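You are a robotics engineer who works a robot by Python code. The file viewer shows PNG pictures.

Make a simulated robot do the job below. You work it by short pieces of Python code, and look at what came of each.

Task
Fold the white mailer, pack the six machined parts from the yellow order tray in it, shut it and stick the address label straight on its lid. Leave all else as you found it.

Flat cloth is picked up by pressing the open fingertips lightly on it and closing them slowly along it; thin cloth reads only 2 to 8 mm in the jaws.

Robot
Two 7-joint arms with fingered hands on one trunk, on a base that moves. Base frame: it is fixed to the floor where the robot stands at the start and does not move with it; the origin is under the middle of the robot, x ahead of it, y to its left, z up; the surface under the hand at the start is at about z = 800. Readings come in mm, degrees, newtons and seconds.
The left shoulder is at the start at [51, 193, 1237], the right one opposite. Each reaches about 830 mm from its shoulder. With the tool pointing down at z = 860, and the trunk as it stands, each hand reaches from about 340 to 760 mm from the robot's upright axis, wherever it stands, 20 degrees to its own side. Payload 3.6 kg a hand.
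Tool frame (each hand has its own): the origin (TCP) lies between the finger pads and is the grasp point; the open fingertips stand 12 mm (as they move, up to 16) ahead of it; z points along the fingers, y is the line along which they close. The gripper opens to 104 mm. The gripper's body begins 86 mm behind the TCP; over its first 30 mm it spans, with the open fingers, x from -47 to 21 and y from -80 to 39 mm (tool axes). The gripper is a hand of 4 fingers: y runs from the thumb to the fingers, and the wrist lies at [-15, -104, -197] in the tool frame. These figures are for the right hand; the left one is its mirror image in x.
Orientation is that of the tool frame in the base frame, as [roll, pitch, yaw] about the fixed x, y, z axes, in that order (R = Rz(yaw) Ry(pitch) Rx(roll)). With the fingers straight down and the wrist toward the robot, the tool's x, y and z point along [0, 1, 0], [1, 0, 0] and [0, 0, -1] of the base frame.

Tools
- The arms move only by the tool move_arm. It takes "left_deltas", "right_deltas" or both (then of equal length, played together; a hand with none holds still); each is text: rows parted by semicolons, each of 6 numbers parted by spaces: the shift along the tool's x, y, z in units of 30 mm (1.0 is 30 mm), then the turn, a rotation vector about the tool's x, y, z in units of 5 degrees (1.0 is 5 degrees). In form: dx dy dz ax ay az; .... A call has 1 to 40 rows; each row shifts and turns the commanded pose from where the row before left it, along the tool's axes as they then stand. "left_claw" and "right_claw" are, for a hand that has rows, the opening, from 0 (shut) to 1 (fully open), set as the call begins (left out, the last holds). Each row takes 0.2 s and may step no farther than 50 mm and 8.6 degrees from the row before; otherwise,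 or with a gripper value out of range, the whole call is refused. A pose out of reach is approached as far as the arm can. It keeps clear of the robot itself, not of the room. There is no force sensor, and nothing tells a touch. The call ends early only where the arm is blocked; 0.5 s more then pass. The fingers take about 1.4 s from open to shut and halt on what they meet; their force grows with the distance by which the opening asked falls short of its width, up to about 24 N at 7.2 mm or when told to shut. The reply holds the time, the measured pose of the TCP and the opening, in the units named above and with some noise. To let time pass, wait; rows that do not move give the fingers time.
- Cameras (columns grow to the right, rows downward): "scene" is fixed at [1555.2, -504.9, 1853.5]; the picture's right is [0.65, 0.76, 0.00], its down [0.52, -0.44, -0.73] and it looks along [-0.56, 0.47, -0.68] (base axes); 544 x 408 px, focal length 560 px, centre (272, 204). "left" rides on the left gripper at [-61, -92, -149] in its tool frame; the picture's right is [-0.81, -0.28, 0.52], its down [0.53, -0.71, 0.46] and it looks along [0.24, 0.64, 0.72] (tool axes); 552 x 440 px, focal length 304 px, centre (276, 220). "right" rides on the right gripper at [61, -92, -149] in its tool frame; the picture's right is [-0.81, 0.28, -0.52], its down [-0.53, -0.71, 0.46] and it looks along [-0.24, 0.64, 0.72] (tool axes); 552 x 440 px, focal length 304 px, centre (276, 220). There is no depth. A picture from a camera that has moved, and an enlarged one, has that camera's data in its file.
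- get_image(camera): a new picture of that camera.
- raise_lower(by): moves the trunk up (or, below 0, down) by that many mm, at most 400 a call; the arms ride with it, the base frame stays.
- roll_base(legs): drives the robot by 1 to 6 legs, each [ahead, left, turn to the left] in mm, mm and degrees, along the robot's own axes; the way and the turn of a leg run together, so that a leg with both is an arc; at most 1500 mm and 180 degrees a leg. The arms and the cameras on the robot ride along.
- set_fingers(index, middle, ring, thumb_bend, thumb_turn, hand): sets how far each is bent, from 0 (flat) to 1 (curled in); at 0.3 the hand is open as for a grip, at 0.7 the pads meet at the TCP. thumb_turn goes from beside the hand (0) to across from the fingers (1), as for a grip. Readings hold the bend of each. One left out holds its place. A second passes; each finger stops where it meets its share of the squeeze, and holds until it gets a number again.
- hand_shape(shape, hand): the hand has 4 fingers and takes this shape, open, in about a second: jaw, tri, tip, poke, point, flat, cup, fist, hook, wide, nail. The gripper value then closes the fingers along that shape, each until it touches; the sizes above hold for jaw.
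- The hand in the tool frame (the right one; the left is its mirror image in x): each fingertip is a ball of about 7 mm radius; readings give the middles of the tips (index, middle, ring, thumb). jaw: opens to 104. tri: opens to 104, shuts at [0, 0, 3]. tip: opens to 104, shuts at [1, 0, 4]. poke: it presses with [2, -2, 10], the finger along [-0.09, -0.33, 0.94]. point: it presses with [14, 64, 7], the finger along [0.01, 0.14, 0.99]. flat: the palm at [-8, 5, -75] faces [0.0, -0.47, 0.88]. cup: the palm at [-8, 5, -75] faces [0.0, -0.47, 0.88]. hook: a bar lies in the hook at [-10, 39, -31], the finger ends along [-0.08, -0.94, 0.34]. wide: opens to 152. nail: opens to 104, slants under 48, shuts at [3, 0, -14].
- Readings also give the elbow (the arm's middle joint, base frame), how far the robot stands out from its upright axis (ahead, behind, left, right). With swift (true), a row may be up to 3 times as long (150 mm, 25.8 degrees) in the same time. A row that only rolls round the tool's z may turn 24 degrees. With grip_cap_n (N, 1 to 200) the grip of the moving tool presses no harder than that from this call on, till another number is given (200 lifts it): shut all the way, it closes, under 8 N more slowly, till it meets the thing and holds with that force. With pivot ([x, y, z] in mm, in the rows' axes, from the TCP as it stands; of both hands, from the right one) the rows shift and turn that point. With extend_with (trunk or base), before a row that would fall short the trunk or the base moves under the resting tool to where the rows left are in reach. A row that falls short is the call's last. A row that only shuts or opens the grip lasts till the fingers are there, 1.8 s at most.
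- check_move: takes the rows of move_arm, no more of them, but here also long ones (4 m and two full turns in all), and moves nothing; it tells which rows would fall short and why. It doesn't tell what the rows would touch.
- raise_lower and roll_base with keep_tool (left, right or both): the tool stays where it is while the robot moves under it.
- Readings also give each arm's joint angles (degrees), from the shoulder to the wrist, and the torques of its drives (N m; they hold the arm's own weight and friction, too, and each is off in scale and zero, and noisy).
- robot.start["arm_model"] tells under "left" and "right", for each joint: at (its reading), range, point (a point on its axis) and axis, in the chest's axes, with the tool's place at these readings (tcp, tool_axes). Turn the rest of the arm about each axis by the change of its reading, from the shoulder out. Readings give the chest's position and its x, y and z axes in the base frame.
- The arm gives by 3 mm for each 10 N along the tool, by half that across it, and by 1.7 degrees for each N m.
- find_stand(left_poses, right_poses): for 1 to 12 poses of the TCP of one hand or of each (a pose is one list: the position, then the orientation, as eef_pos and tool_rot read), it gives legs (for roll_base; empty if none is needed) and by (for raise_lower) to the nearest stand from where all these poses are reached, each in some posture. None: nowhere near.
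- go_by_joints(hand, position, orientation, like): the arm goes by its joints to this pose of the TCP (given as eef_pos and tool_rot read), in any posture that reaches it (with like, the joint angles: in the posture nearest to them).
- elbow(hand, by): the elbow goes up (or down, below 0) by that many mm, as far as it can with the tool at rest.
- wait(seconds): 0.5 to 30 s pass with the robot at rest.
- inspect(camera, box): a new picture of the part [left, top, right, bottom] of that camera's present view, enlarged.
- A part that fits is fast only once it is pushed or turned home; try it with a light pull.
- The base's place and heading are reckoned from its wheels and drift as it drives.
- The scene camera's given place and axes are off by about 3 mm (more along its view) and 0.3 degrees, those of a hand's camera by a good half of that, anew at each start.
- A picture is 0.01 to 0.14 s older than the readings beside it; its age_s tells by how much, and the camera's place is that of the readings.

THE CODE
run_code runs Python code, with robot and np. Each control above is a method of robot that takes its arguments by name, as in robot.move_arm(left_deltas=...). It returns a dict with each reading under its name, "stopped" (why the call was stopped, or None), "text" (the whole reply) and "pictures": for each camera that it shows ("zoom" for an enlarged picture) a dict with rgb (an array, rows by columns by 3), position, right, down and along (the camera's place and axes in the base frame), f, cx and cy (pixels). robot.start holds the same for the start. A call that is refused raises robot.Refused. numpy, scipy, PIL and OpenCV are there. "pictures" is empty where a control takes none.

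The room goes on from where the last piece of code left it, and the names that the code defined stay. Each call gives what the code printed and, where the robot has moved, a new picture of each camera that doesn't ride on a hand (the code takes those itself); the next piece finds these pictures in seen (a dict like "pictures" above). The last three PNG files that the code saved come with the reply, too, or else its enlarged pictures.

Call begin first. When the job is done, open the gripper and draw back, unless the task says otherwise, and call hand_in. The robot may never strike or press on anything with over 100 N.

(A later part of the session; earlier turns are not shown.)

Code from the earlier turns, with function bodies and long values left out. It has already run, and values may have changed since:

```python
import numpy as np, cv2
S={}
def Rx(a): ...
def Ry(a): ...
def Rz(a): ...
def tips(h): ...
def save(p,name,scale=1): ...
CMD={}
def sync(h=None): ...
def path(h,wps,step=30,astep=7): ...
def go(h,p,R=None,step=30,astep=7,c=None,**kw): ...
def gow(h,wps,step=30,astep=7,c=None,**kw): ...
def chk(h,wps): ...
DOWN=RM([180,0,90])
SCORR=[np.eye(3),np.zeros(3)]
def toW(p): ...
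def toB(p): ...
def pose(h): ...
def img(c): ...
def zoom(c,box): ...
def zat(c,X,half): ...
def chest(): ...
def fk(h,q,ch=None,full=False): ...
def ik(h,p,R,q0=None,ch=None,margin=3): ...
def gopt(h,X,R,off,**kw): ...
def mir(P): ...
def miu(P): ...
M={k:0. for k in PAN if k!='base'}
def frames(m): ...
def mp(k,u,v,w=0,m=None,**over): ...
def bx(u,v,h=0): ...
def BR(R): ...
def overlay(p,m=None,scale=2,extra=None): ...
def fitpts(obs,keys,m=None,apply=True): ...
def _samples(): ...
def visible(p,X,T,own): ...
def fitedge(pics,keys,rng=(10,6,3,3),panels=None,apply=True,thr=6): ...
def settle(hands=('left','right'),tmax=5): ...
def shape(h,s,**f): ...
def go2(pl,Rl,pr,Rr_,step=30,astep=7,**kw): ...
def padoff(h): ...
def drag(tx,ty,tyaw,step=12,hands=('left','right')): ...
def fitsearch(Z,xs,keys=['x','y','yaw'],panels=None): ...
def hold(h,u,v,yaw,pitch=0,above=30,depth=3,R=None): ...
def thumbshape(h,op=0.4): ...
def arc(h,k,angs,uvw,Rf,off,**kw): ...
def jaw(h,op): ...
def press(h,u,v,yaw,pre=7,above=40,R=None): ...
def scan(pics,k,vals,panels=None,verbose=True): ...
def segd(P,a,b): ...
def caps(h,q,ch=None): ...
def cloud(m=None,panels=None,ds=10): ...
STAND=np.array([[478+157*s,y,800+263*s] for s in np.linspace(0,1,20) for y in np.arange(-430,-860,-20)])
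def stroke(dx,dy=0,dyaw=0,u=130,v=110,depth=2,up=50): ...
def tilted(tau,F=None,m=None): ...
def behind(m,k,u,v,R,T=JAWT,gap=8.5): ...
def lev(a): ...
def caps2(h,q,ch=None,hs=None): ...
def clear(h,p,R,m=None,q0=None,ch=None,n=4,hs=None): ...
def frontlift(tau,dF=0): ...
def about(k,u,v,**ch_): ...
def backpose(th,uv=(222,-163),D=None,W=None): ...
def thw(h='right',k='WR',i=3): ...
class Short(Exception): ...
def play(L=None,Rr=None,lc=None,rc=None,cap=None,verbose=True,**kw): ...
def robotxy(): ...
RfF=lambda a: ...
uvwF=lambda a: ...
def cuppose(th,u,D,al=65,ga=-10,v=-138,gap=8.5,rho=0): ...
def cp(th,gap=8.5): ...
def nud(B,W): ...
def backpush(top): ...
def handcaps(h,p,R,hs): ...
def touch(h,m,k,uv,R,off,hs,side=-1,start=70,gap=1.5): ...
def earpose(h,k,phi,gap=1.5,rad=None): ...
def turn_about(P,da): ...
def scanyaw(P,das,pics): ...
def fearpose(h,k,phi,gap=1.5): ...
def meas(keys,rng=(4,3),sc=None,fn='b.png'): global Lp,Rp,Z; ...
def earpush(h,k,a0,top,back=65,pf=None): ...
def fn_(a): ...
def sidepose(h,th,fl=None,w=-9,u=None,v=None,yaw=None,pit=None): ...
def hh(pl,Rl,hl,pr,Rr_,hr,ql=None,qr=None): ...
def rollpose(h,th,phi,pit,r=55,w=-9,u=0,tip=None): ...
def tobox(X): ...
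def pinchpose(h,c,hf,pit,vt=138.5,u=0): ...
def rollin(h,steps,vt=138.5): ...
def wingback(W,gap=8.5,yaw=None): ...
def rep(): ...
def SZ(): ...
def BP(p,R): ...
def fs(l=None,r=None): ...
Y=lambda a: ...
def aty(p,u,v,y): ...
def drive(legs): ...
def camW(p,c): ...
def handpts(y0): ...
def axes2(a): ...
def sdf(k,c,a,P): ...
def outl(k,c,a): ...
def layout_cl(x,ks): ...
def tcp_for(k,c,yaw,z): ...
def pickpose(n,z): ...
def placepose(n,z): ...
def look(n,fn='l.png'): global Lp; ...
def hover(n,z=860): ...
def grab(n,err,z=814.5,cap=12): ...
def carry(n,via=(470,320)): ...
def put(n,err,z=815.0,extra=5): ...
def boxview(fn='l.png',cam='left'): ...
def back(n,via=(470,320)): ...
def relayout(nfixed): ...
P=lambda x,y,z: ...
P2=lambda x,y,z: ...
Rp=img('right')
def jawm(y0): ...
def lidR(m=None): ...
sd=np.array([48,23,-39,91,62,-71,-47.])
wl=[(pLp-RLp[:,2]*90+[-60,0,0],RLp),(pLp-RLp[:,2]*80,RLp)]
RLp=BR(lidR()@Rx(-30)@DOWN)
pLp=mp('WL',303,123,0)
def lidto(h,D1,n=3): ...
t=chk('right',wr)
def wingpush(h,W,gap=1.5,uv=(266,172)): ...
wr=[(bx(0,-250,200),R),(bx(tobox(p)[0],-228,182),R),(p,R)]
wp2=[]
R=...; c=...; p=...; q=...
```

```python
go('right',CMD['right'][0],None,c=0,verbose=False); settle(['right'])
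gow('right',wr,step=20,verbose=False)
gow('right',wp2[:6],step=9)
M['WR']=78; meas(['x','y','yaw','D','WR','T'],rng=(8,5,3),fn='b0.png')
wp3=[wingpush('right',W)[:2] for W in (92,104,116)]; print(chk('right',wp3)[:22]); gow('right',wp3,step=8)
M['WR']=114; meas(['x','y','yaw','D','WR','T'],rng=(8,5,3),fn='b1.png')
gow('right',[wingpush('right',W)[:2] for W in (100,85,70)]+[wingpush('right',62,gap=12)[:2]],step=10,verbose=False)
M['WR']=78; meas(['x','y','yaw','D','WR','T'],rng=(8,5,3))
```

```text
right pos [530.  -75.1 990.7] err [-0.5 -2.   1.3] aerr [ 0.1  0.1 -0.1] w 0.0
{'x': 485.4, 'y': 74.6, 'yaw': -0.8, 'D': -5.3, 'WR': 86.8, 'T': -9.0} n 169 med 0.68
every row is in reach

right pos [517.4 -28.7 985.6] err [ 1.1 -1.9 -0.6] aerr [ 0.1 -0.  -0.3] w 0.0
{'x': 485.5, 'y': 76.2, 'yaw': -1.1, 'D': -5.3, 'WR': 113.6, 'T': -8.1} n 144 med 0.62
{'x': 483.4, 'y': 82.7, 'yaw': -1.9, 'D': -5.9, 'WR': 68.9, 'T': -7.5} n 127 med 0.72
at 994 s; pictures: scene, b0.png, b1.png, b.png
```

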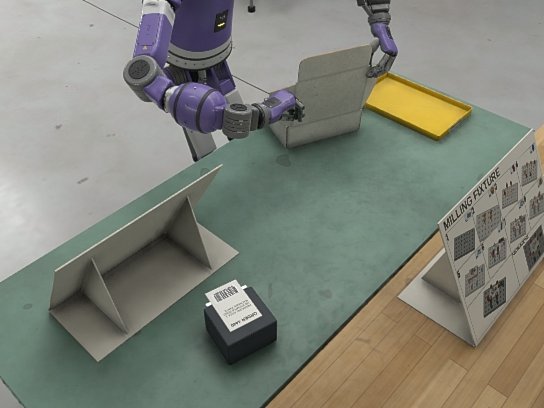

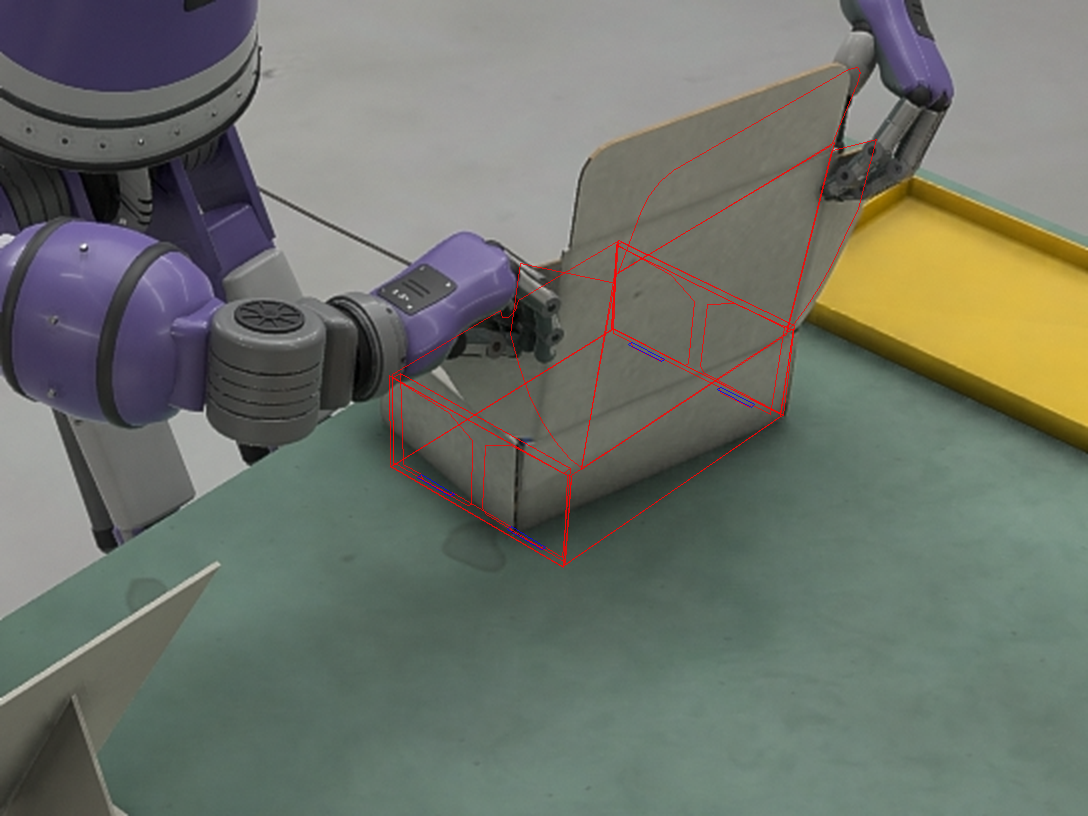

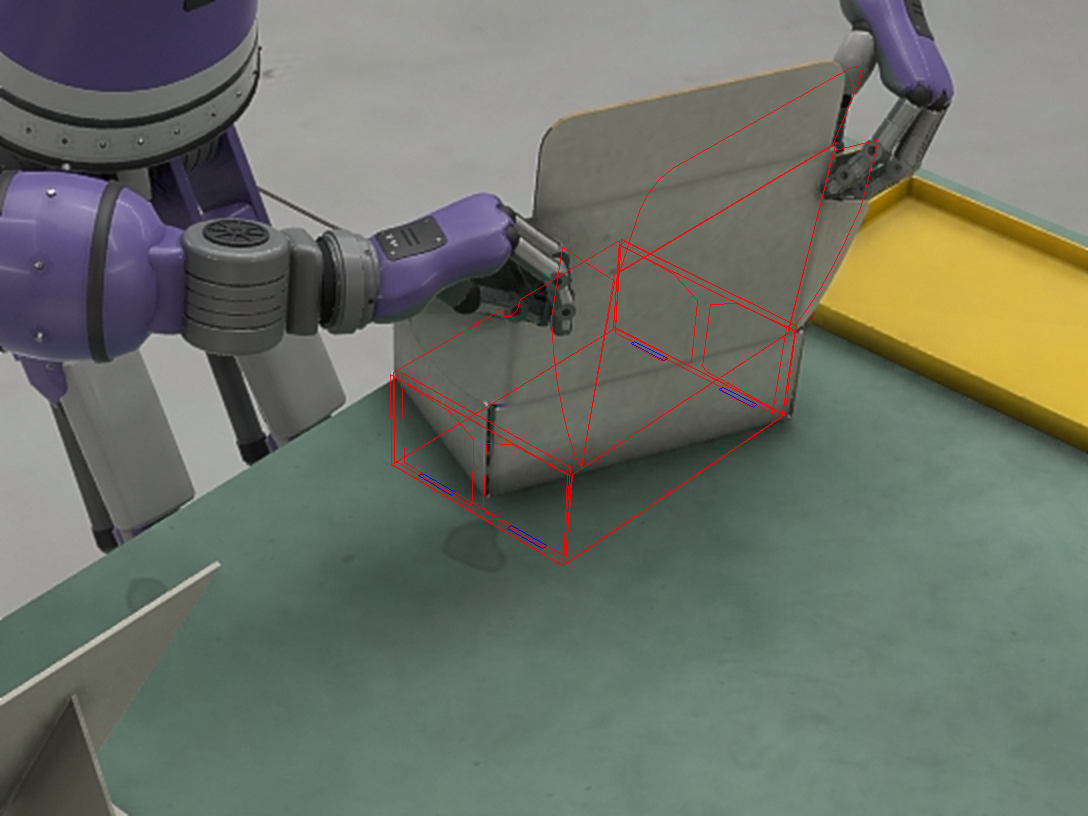

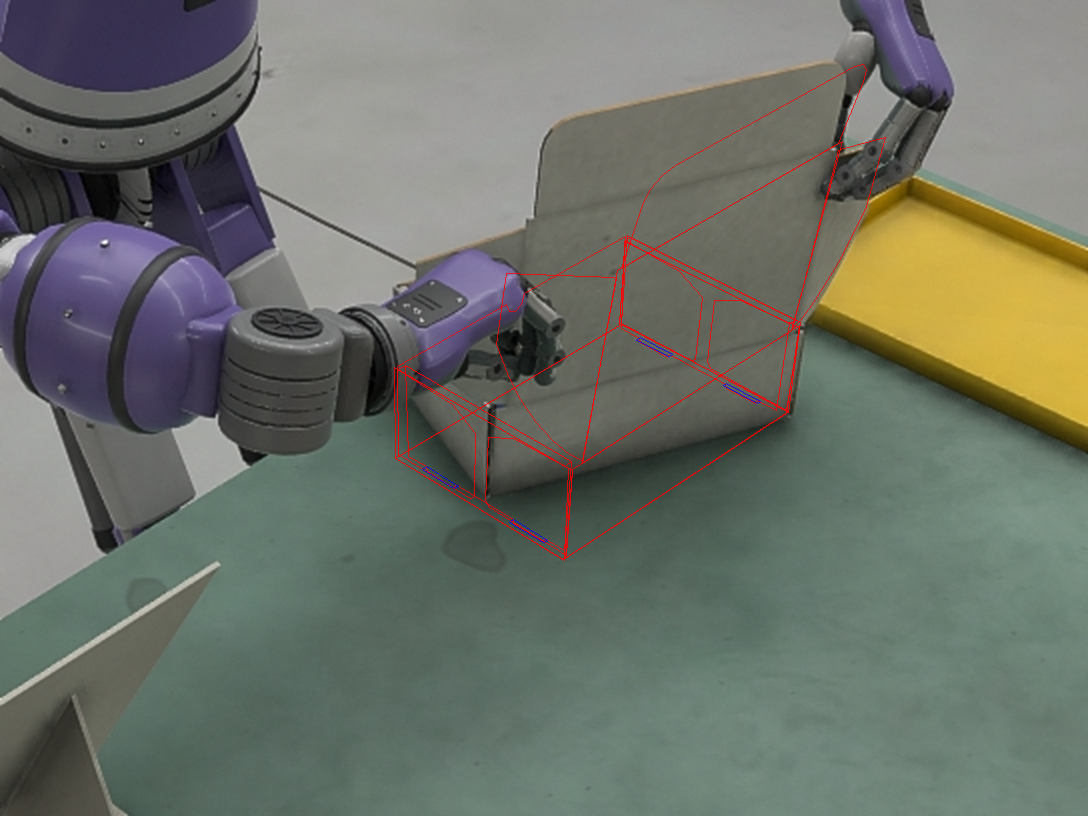

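```python
Z=SZ(); save(Z,'z.png',2); Lp=img('left'); Rp=img('right'); save(Lp,'l.png',2)
M.update(x=437,y=130,yaw=-25,D=-9,WR=10,T=5,WL=10)
fitpts([(Z,'base',85,-127,487,497),(Z,'base',85,127,790,416),(Z,'B',165,-124.5,490,406),(Z,'D',330,-116,526,219),(Z,'WR',298,-188.5,416,265)],['x','y','yaw','D','WR'])
meas(['x','y','yaw','D','WR','WL','T'],rng=(6,4,3)); print([bx(u,v).round(0).tolist() for u in(-85,85) for v in(-127,127)])
```

```text
{'x': 447.6, 'y': 121.7, 'yaw': -23.8, 'D': -7.4, 'WR': 12.5} res [-0. -2. -0. -0.  3.  0. -0.  1. -2.  1.]
{'x': 448.0, 'y': 125.2, 'yaw': -24.4, 'D': -7.5, 'WR': 11.2, 'WL': 13.8, 'T': 0.6} n 232 med 0.52
[[318.0, 45.0, 800.0], [423.0, 276.0, 800.0], [473.0, -26.0, 800.0], [578.0, 206.0, 800.0]]
at 994 s; pictures: z.png, l.png, b.png
```

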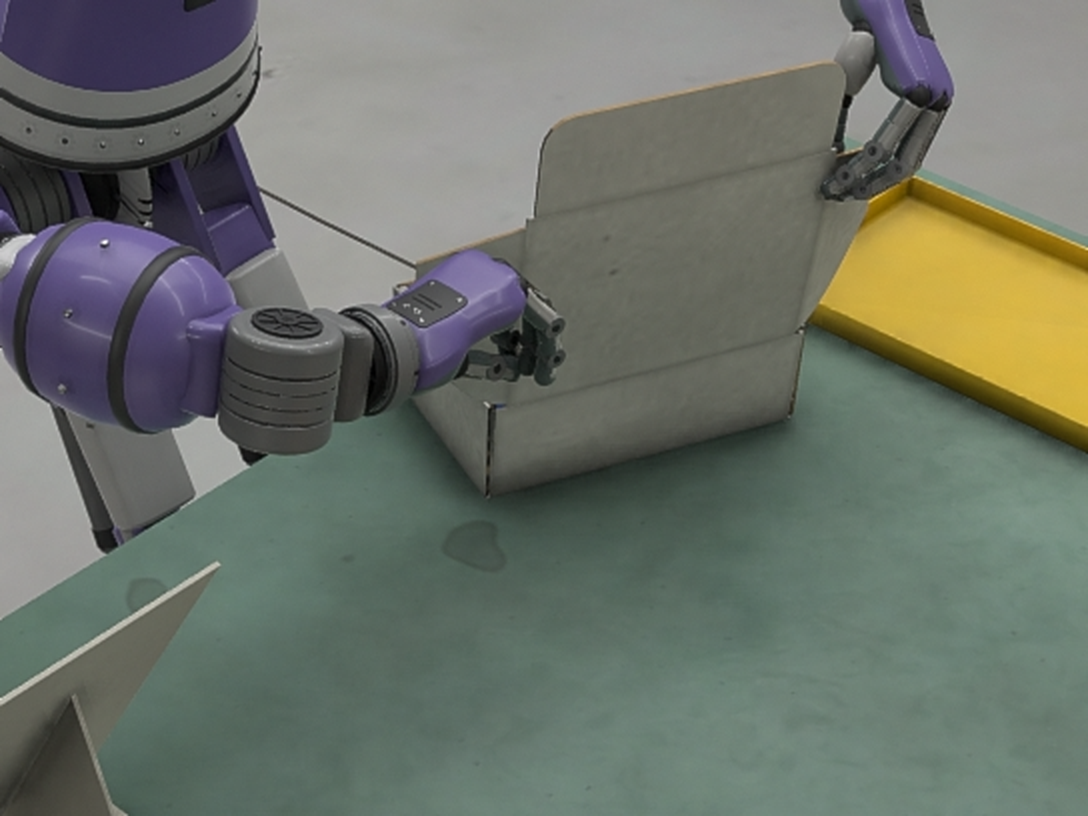

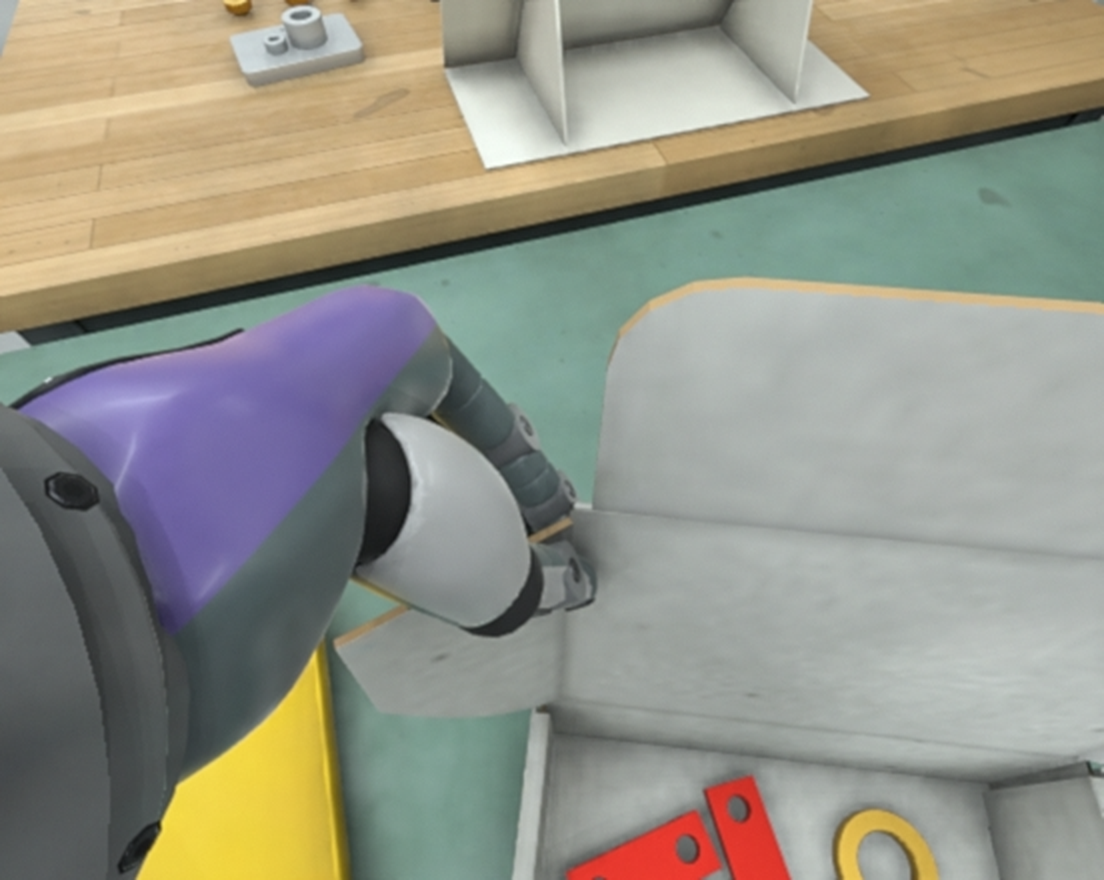

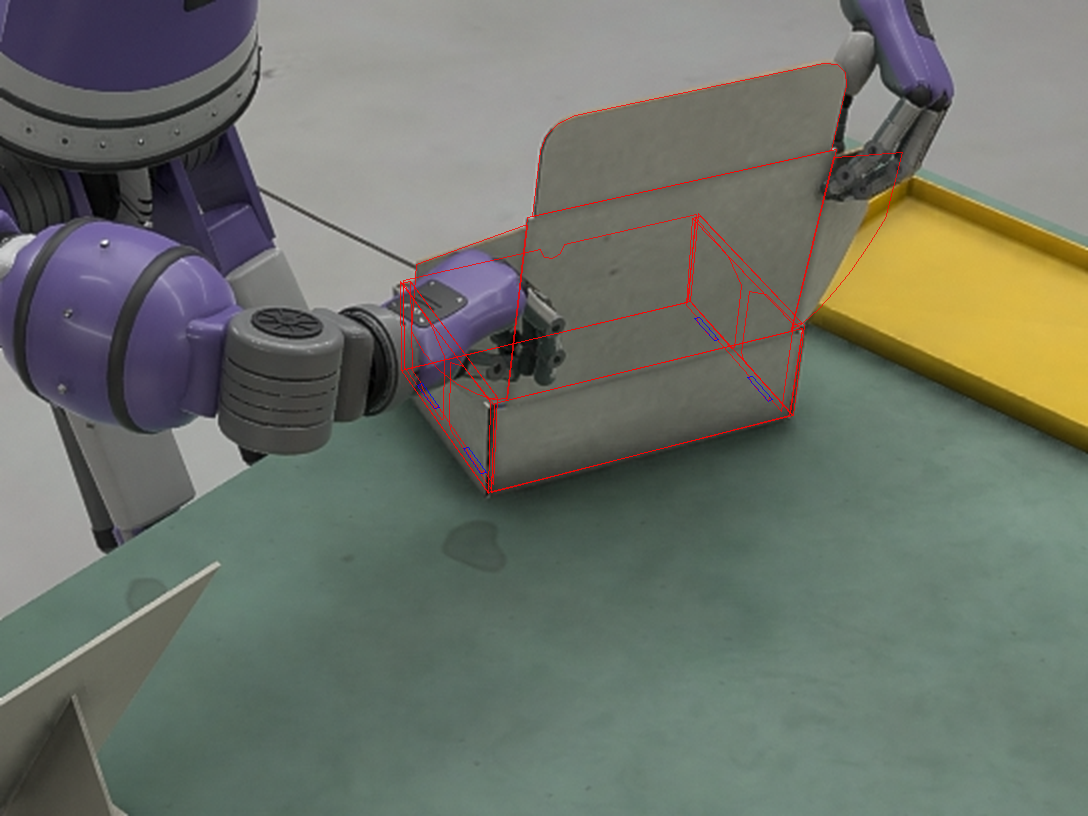

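```python
M.update(WL=25,T=3)
p,R=CMD['right']; R1=BR(Rz(90)@DOWN)
wr=[(p+[5,-60,10],R),(np.array([430,-150,1000.]),Rz(72)@Ry(-20)@DOWN),(bx(-16,-140,150),R1),(bx(-16,-124,125),R1)]
q=None
for a,b in wr+[(bx(-16,-124,58),R1)]: r_=clear('right',a,b,None,q,hs=jawm(25),n=2); q=r_[0]; print(r_)
t=chk('right',wr+[(bx(-16,-124,58),R1)]); print(t[:22]); assert 'every row' in t
gow('right',wr[:1],step=20,verbose=False); gow('right',wr[1:],c=0.36,step=25,verbose=False); settle(['right'])
go('right',bx(-16,-124,58),R1,step=10); go('right',bx(-16,-124,58),R1,c=0,verbose=False); settle(['right']); print(S['right_grip_width'])
piv=np.r_[pose('left')[0][:2],0]
def swing(h,piv,da,n):
    p,R=CMD[h]; gow(h,[(piv+Rz(da*k/n)@(p-piv),Rz(da*k/n)@R) for k in range(1,n+1)],step=10)
    c=piv+Rz(da)@(np.array([M['x'],M['y'],0])-piv); M.update(x=float(c[0]),y=float(c[1]),yaw=M['yaw']+da)
swing('right',piv,24,10); M.update(WL=8,D=-9)
meas(['x','y','yaw','D','WR','WL','T'],rng=(8,5,3))
```

```text
(array([ 66.,  52., -43.,  67., 138., -82., -90.]), 0.0, [(68, 'wrist', 'STAND'), (92, 'idx2', 'WR')])
(array([ 56.,  87., -51., 118., 135., -42., -72.]), 0.0, [(39, 'idx2', 'WR'), (39, 'mid2', 'WR')])
(array([ 57.,  53., -53., 140.,  59., -69.,   7.]), 0.0, [(56, 'idx2', 'R1'), (56, 'mid2', 'R1')])
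(array([ 55.,  50., -55., 136.,  54., -67.,   6.]), 0.0, [(36, 'idx2', 'R1'), (36, 'mid2', 'R1')])
(array([ 48.,  49., -59., 128.,  47., -59.,   1.]), 0.0, [(13, 'idx2', 'R2'), (13, 'mid2', 'R2')])
every row is in reach

right pos [382.6  21.6 857.7] err [ 0.4  2.8 -0.3] aerr [0.3 0.2 0.1] w 35.5
3.2
right pos [470.4 -49.3 858.1] err [-0.2  0.9  0.1] aerr [0.4 0.3 0.2] w 1.6
{'x': 489.3, 'y': 74.9, 'yaw': 0.4, 'D': -6.4, 'WR': 7.5, 'WL': 7.0, 'T': -1.4} n 201 med 0.86
at 1008 s; pictures: scene, b.png
```

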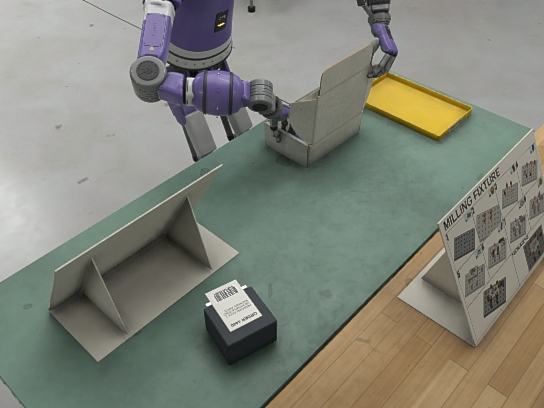

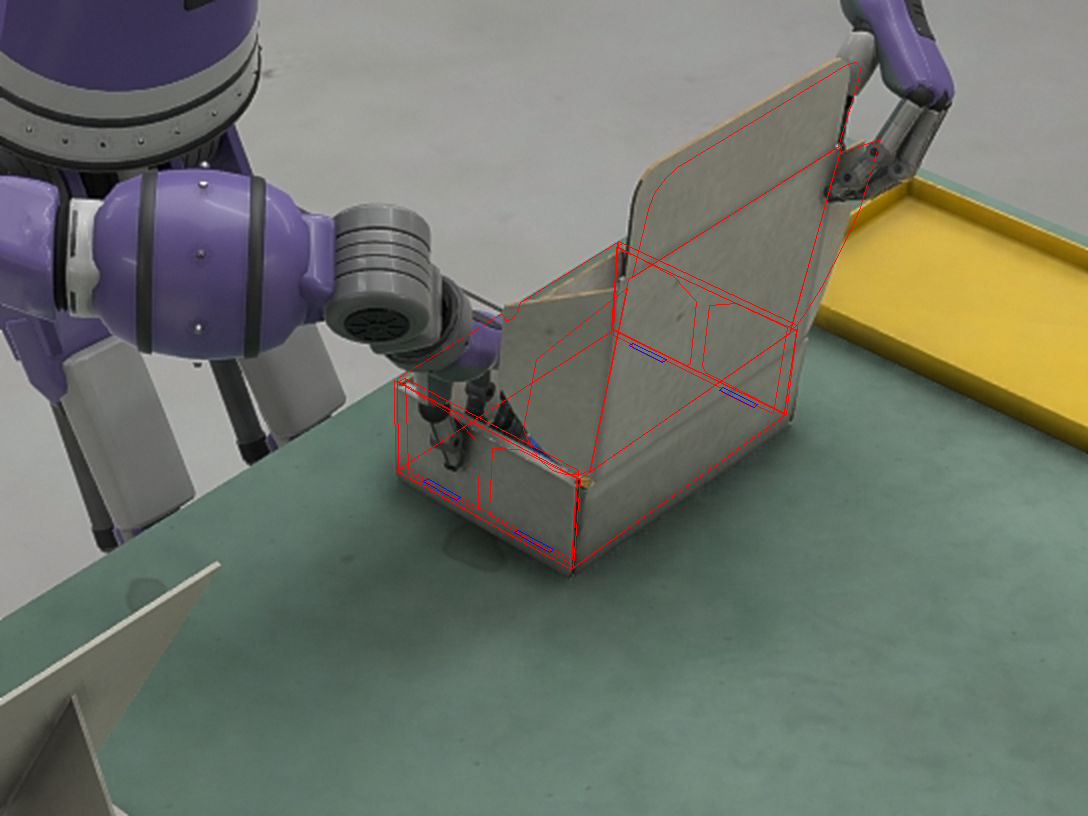

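```python
Z=SZ(); save(Z,'z.png',2)
fitpts([(Z,'base',85,-127,573,574),(Z,'base',85,127,792,420),(Z,'D',330,-116,617,281),(Z,'WR',298,-188.5,504,305)],['x','y','yaw','D','WR'])
meas(['x','y','yaw','D','WR','WL','T'],rng=(5,3)); save(Lp,'l.png',2); overlay(Rp).save('r.png')
print(clear('right',*pose('right'),None,hs=jawm(8),n=8)); print(tobox(tips('right')).round(1).tolist(),tobox(tips('left')).round(1).tolist())
```

```text
{'x': 495.8, 'y': 72.4, 'yaw': -0.5, 'D': -3.4, 'WR': 54.1} res [-0.  1. -0.  1.  3. -2. -2. -0.]
{'x': 493.2, 'y': 72.4, 'yaw': -0.4, 'D': -4.8, 'WR': 50.8, 'WL': 8.8, 'T': 3.0} n 265 med 0.48
(array([ 66.,  50., -64., 101.,  91., -60., -53.]), 0.0, [(-3, 'th2', 'R'), (-2, 'mid2', 'R2'), (-1, 'idx2', 'R2'), (-1, 'ring2', 'R2'), (7, 'idx1', 'R2'), (7, 'mid1', 'R2'), (7, 'ring1', 'R1'), (10, 'th1', 'R1')])
[[-28.2, -116.1, 53.4], [-10.9, -113.5, 54.8], [6.9, -114.3, 58.3], [-22.6, -134.1, 54.5]] [[101.9, 112.1, 217.0], [100.0, 128.8, 208.8], [95.3, 143.8, 204.9], [90.8, 118.5, 216.9]]
at 1008 s; pictures: b.png, l.png, r.png
```

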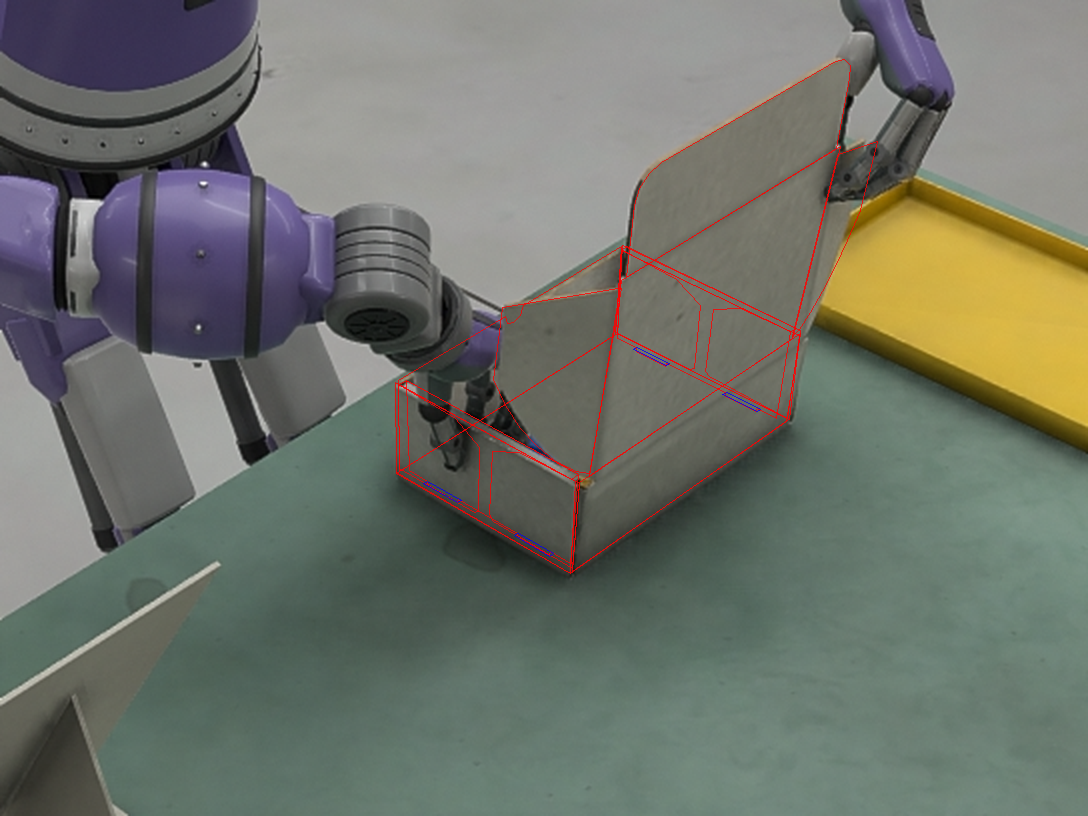

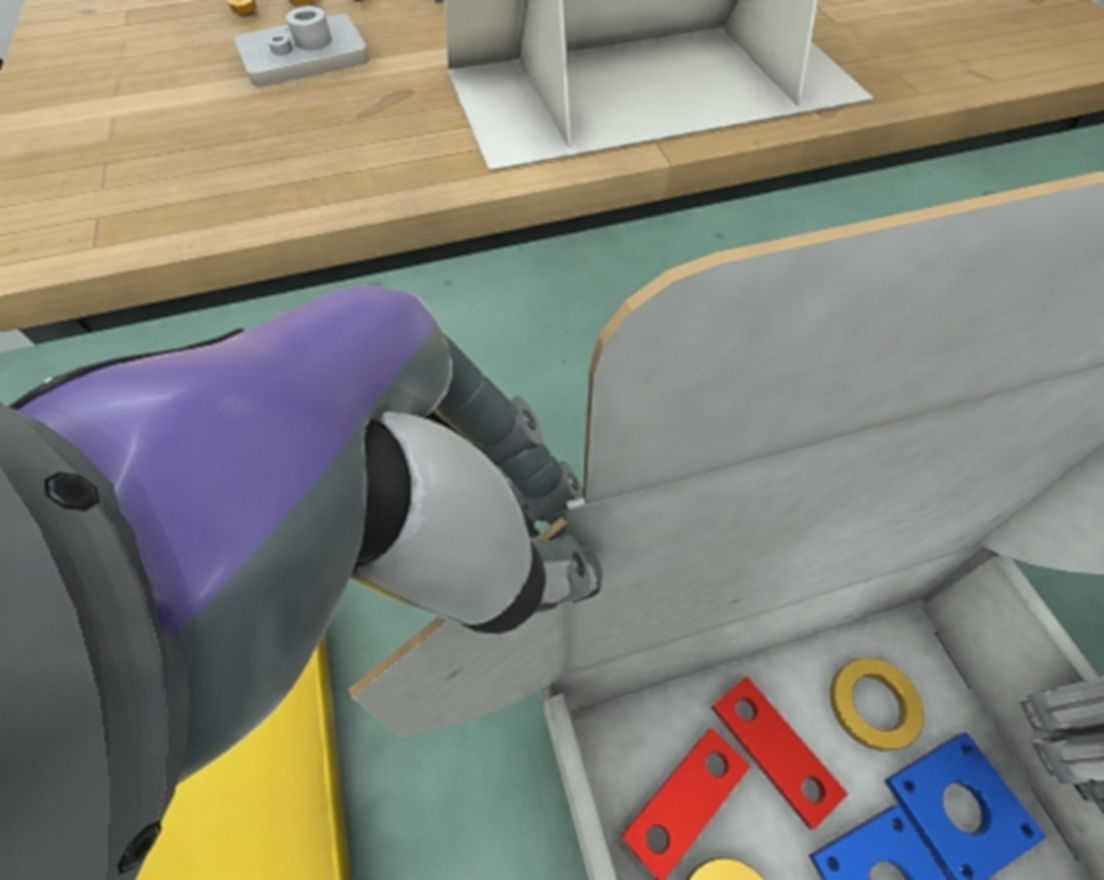

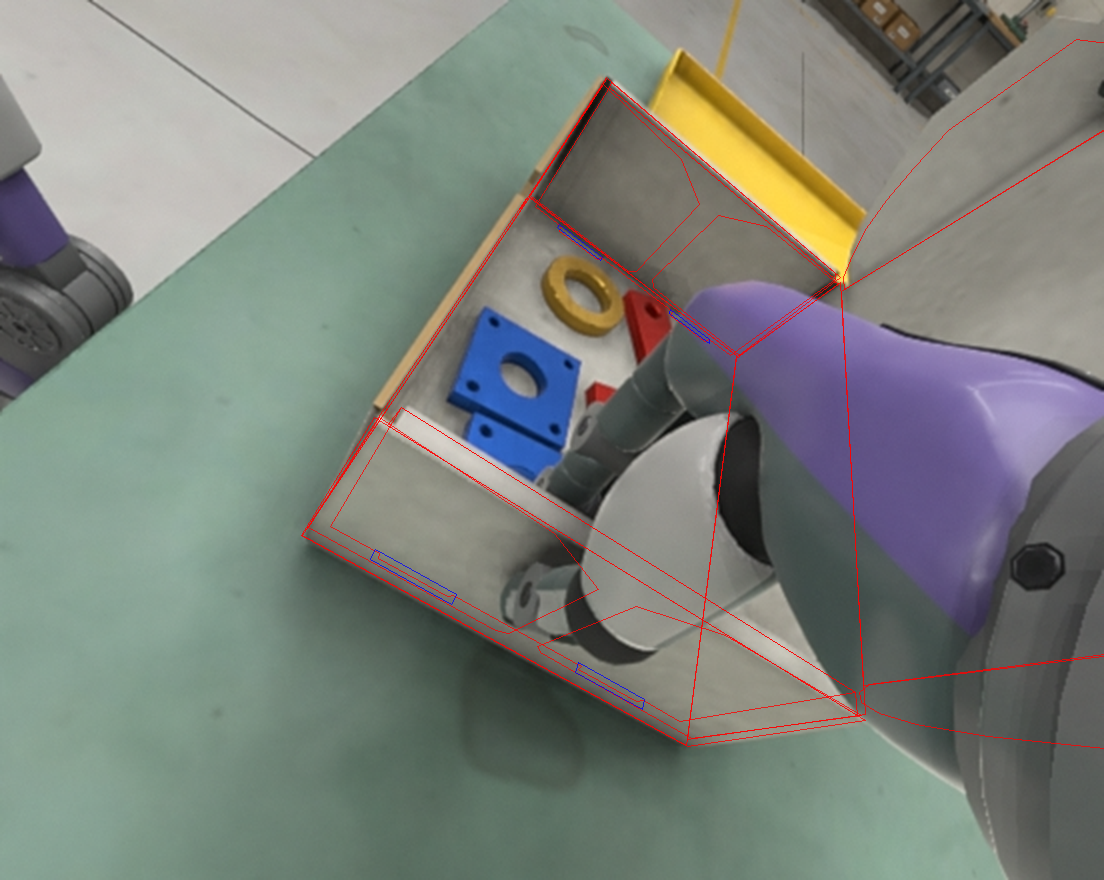

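```python
Zc=zat('scene',bx(85,-125,50),28); save(Zc,'z.png',2)
m_=fitedge([Z,Lp,Rp],['x','y','yaw','B','D','WR','WL','T'],rng=(5,3),apply=False)
save(zat('left',bx(85,122,75),50),'l.png',2); save(zat('left',bx(60,-120,40),60),'l0.png',2)
print(pose('left')[0]-CMD['left'][0],pose('right')[0]-CMD['right'][0])
```

```text
{'x': 493.2, 'y': 72.6, 'yaw': -0.4, 'B': 89.7, 'D': -6.4, 'WR': 49.7, 'WL': 9.4, 'T': 3.3} n 281 med 0.48
[-0.76 -0.87  0.27] [-0.24  0.94  0.1 ]
at 1008 s; pictures: z.png, l.png, l0.png
```

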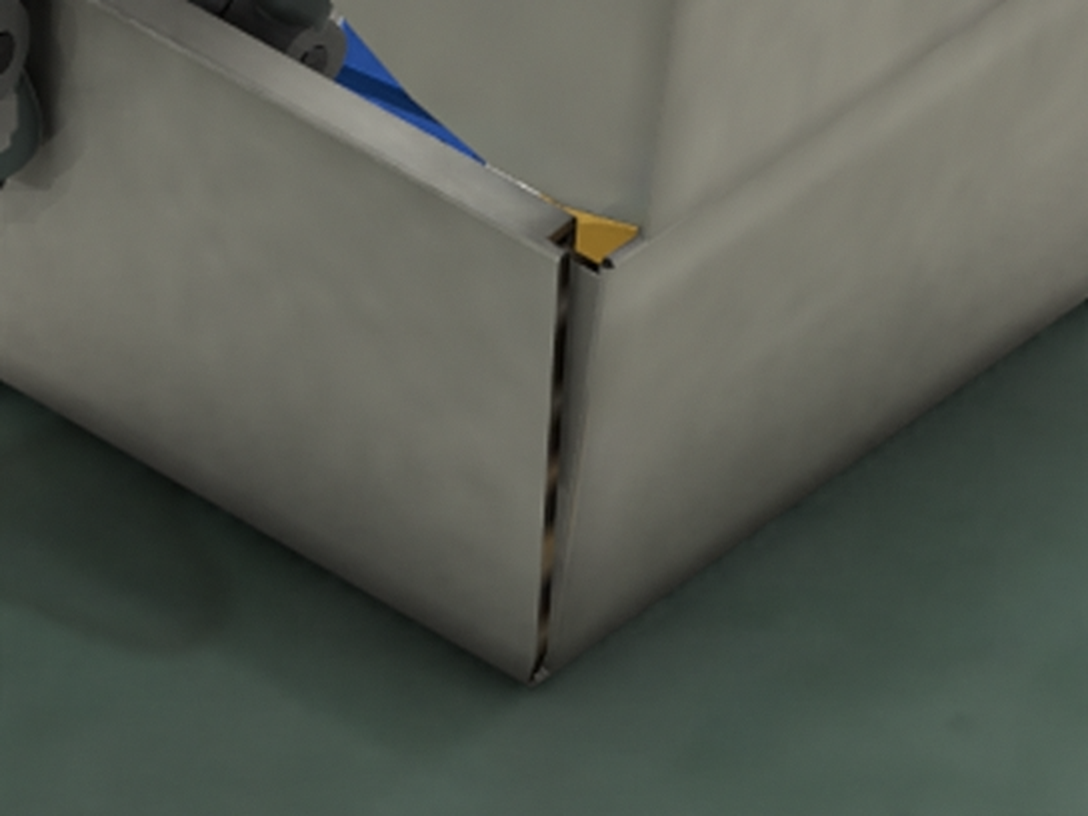

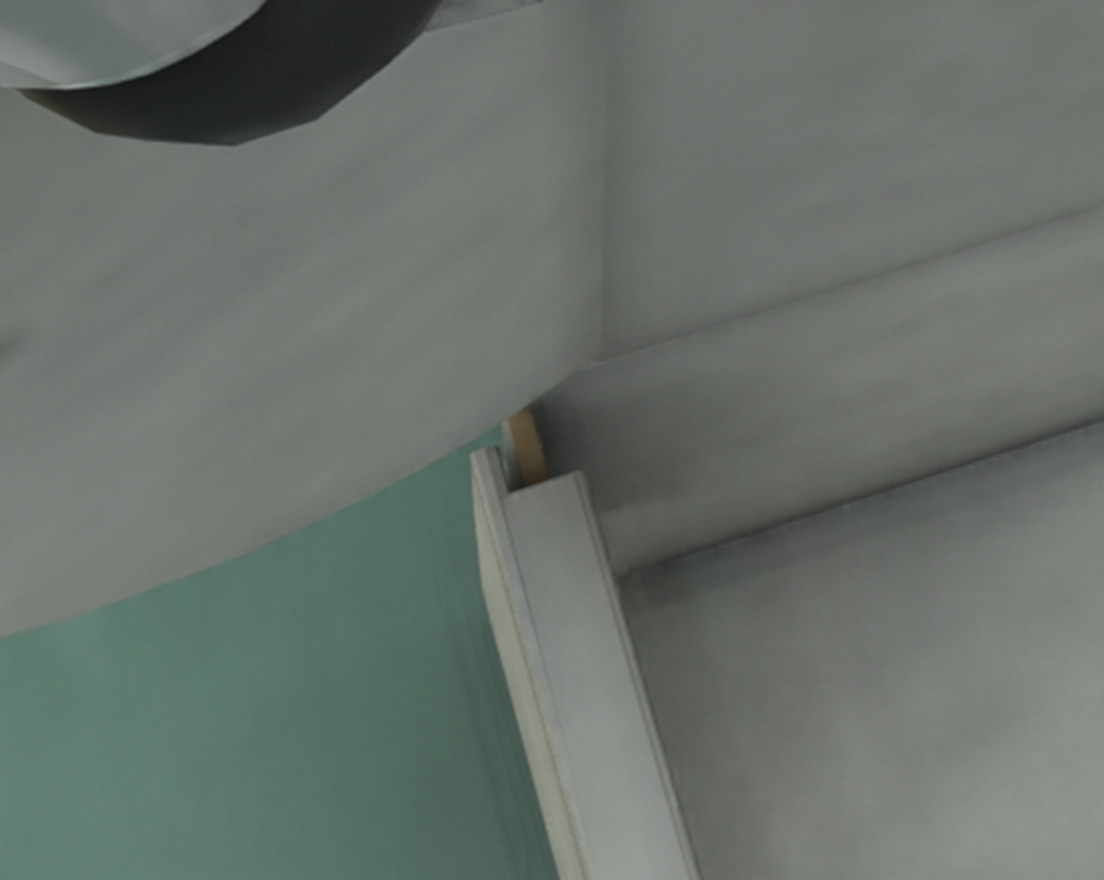

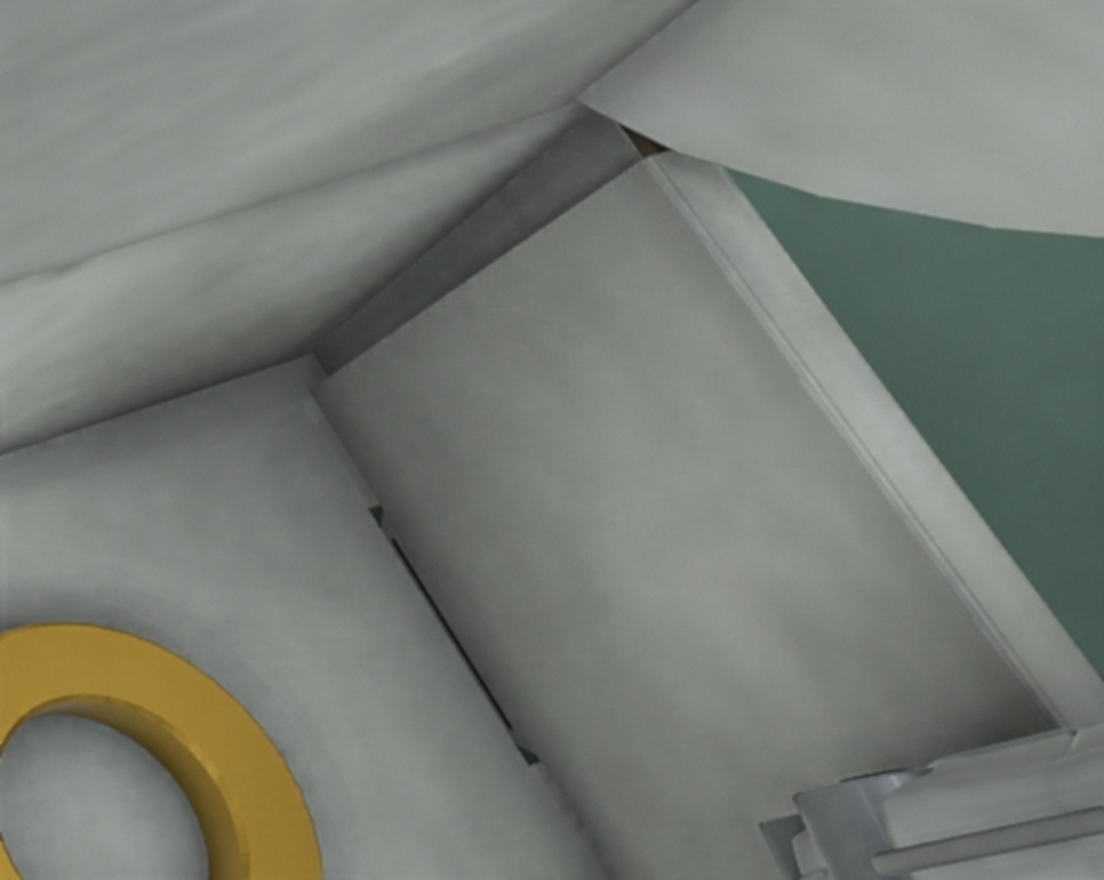

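```python
M.update(B=85,D=-1.5); fitedge([Z,Lp,Rp],['x','y','yaw','D','WR','WL','T'],rng=(4,3))
def pathclear(h,wps,hs,m=None,skip=(),step=18,other=None):
    seq=path(h,wps,step,8); q=np.array(S[h+'_joint angles'],float); cl=cloud(m,ds=8); cl['STAND']=STAND; best={}; emax=0
    o='left' if h=='right' else 'right'
    OC=caps2(o,np.array(S[o+'_joint angles'],float),None,other or jawm(10)); 
    for i,(p,R) in enumerate(seq):
        q,e=ik(h,p,R,q); emax=max(emax,e); C=caps2(h,q,None,hs)
        for c,(a,b,r) in C.items():
            for k,P in cl.items():
                if k in skip: continue
                d=round(float(segd(P,a,b).min()-r)); best[k]=min(best.get(k,(999,)),(d,c,k,i))
            P=a+(b-a)*np.linspace(0,1,7)[:,None]
            for c2,(a2,b2,r2) in OC.items(): best['O']=min(best.get('O',(999,)),(round(float(segd(P,a2,b2).min()-r-r2)),c,'other '+c2,i))
            if max(a[0],b[0])>300: best['TAB']=min(best.get('TAB',(999,)),(round(float(min(a[2],b[2])-r-800)),c,'TAB',i))
    print('n',len(seq),'ikerr',round(emax,1),sorted(best.values())[:4],q.round(0))
    return sorted(best.values())[0][0]
p,R=CMD['right']; go('right',p,R,c=0.36,verbose=False); settle(['right'])
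go('right',p+[-8,0,65],R,step=12,verbose=False); go('right',CMD['right'][0],R,c=0,verbose=False); settle(['right'])
meas(['x','y','yaw','D','WR','WL','T'],rng=(4,3))
p,R,m,c=wingpush('right',M['WR'],gap=12)
wr=[(bx(-35,-170,165),BR(Rz(88)@Ry(-15)@DOWN)),(bx(-10,-225,188),R),(bx(70,-215,188),R),(p,R)]
pathclear('right',wr,jawm(7)); print(chk('right',wr)[:22])
```

```text
{'x': 493.2, 'y': 72.4, 'yaw': -0.4, 'D': -0.4, 'WR': 53.5, 'WL': 8.3, 'T': -1.2} n 242 med 0.64
{'x': 493.2, 'y': 71.1, 'yaw': -0.4, 'D': -0.4, 'WR': 56.7, 'WL': 8.9, 'T': -5.3} n 256 med 0.61
n 16 ikerr 0.0 [(11, 'idx2', 'WR', 15), (39, 'idx2', 'R', 0), (40, 'idx2', 'R1', 0), (40, 'idx2', 'R2', 0)] [ 67.  47. -45.  70. 135. -76. -87.]
every row is in reach
at 1015 s; pictures: scene, b.png
```

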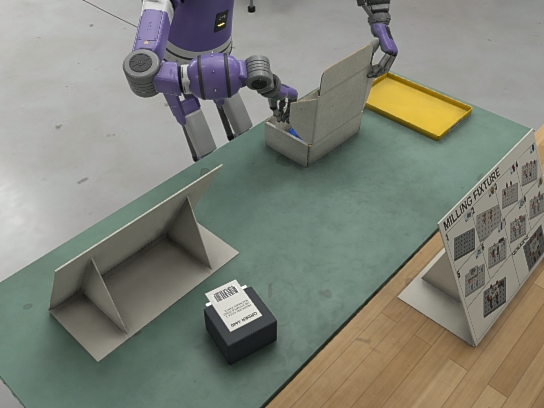

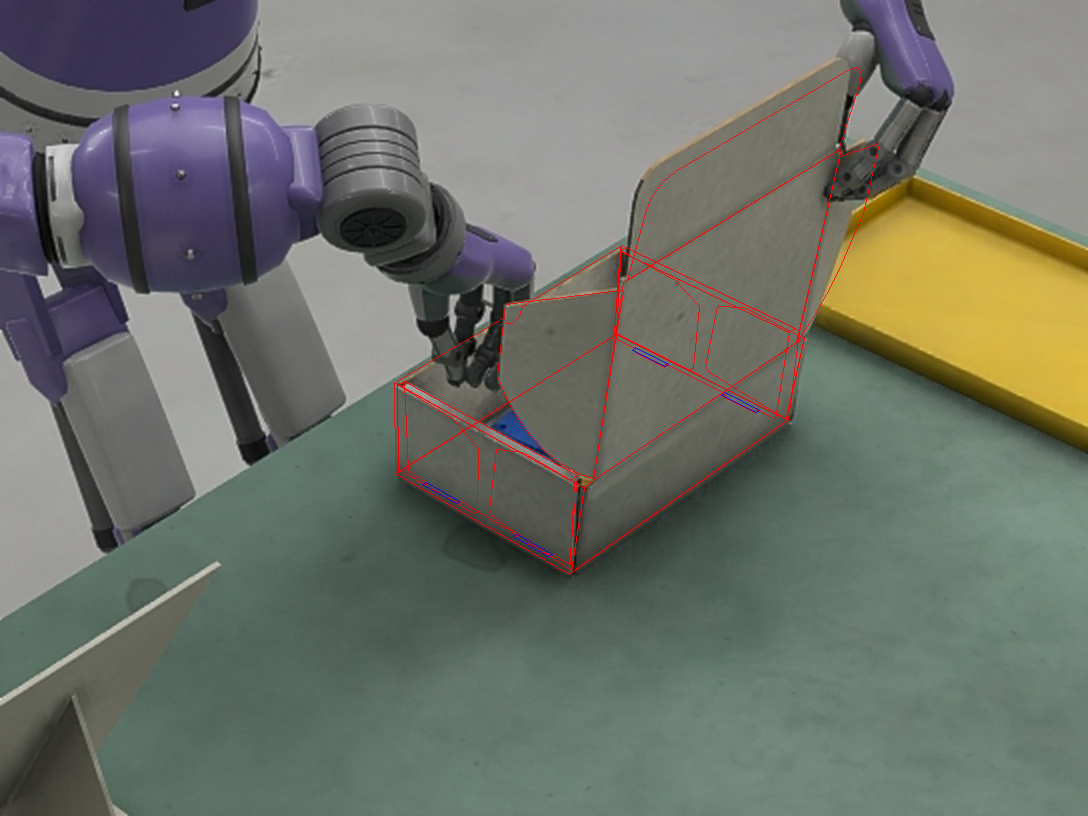

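```python
M.update(T=5,WL=18,WR=54,D=0.3)
go('left',CMD['left'][0]+[0,0,-4],None,step=2)
p,R,m,c=wingpush('right',M['WR'],gap=12); wr[-1]=(p,R)
gow('right',wr,step=20,verbose=False)
gow('right',[wingpush('right',W)[:2] for W in (55,66,77,88)],step=8)
M['WR']=86; y0=M['yaw']; meas(['x','y','yaw','D','WR','T'],rng=(6,4,3),fn='b0.png')
```

```text
left pos [ 591.4  190.8 1017.8] err [ 1.5 -2.1  4.2] aerr [ 0.1 -0.6 -0.1] w 0.0
right pos [532.  -64.4 985.2] err [ 0.1 -0.7  0.8] aerr [ 0.2 -0.1 -0.2] w 0.2
{'x': 493.5, 'y': 72.4, 'yaw': 0.2, 'D': 1.9, 'WR': 83.4, 'T': -0.9} n 330 med 0.78
at 1022 s; pictures: scene, b0.png
```

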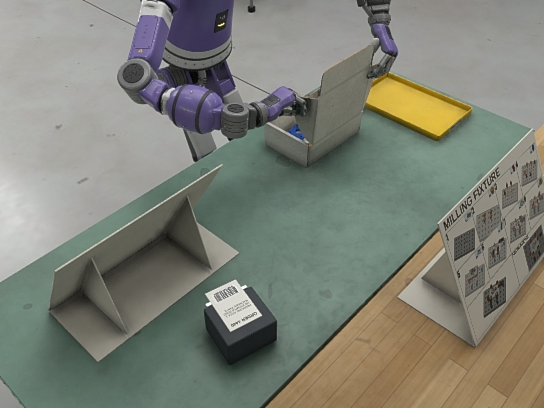

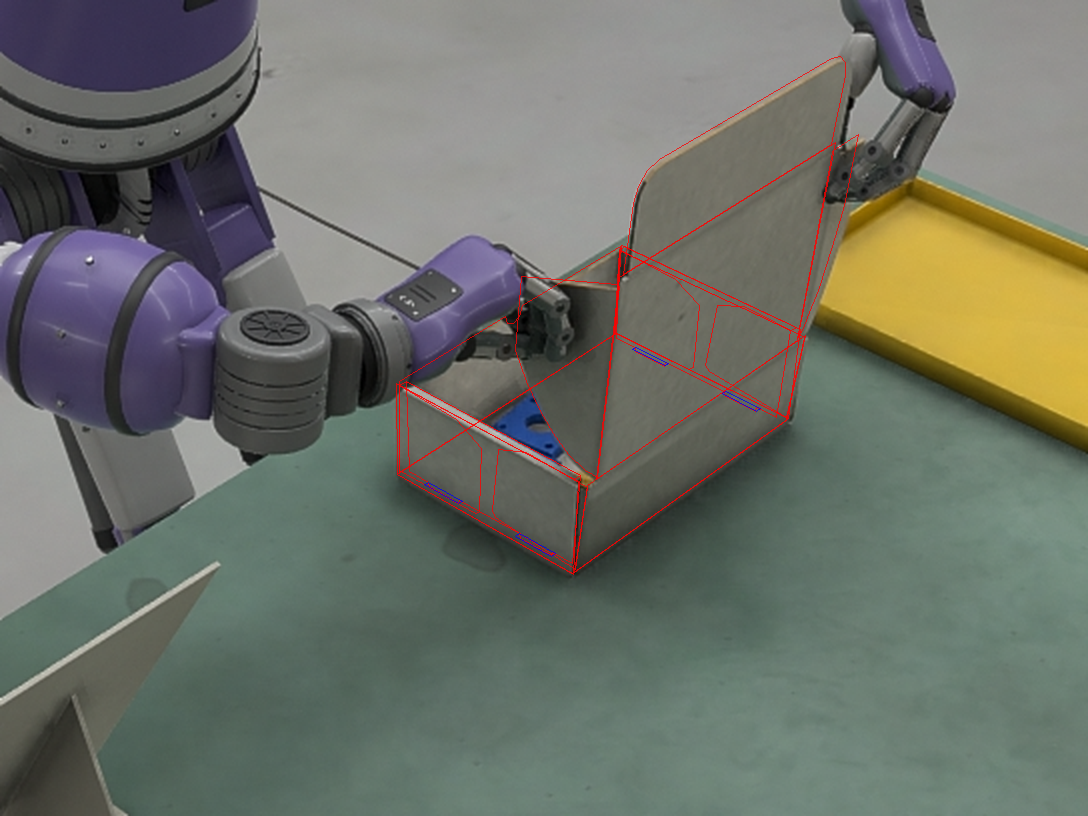

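```python
M.update(D=0.8,T=3)
wp3=[wingpush('right',W)[:2] for W in (98,110,122)]; print(chk('right',wp3)[:22]); gow('right',wp3,step=7)
M['WR']=119; meas(['x','y','yaw','D','WR'],rng=(6,4,3),fn='b0.png')
gow('right',[wingpush('right',W)[:2] for W in (108,92,76)]+[wingpush('right',70,gap=22)[:2]],step=10,verbose=False)
M['WR']=80; meas(['x','y','yaw','D','WR'],rng=(8,5,3),sc=[('WR',np.arange(65,100,2.),['WR'])]); overlay(Rp).save('r.png')
```

```text
every row is in reach

right pos [527.5 -21.5 984.2] err [ 0.3 -0.7  0.5] aerr [ 0.5 -0.1 -0.3] w 0.2
{'x': 493.0, 'y': 73.1, 'yaw': 0.0, 'D': 1.6, 'WR': 117.4} n 282 med 0.74
scan WR 77.0
{'x': 494.9, 'y': 73.9, 'yaw': 0.3, 'D': 1.5, 'WR': 79.8} n 281 med 0.56
at 1027 s; pictures: scene, b0.png, b.png, r.png
```

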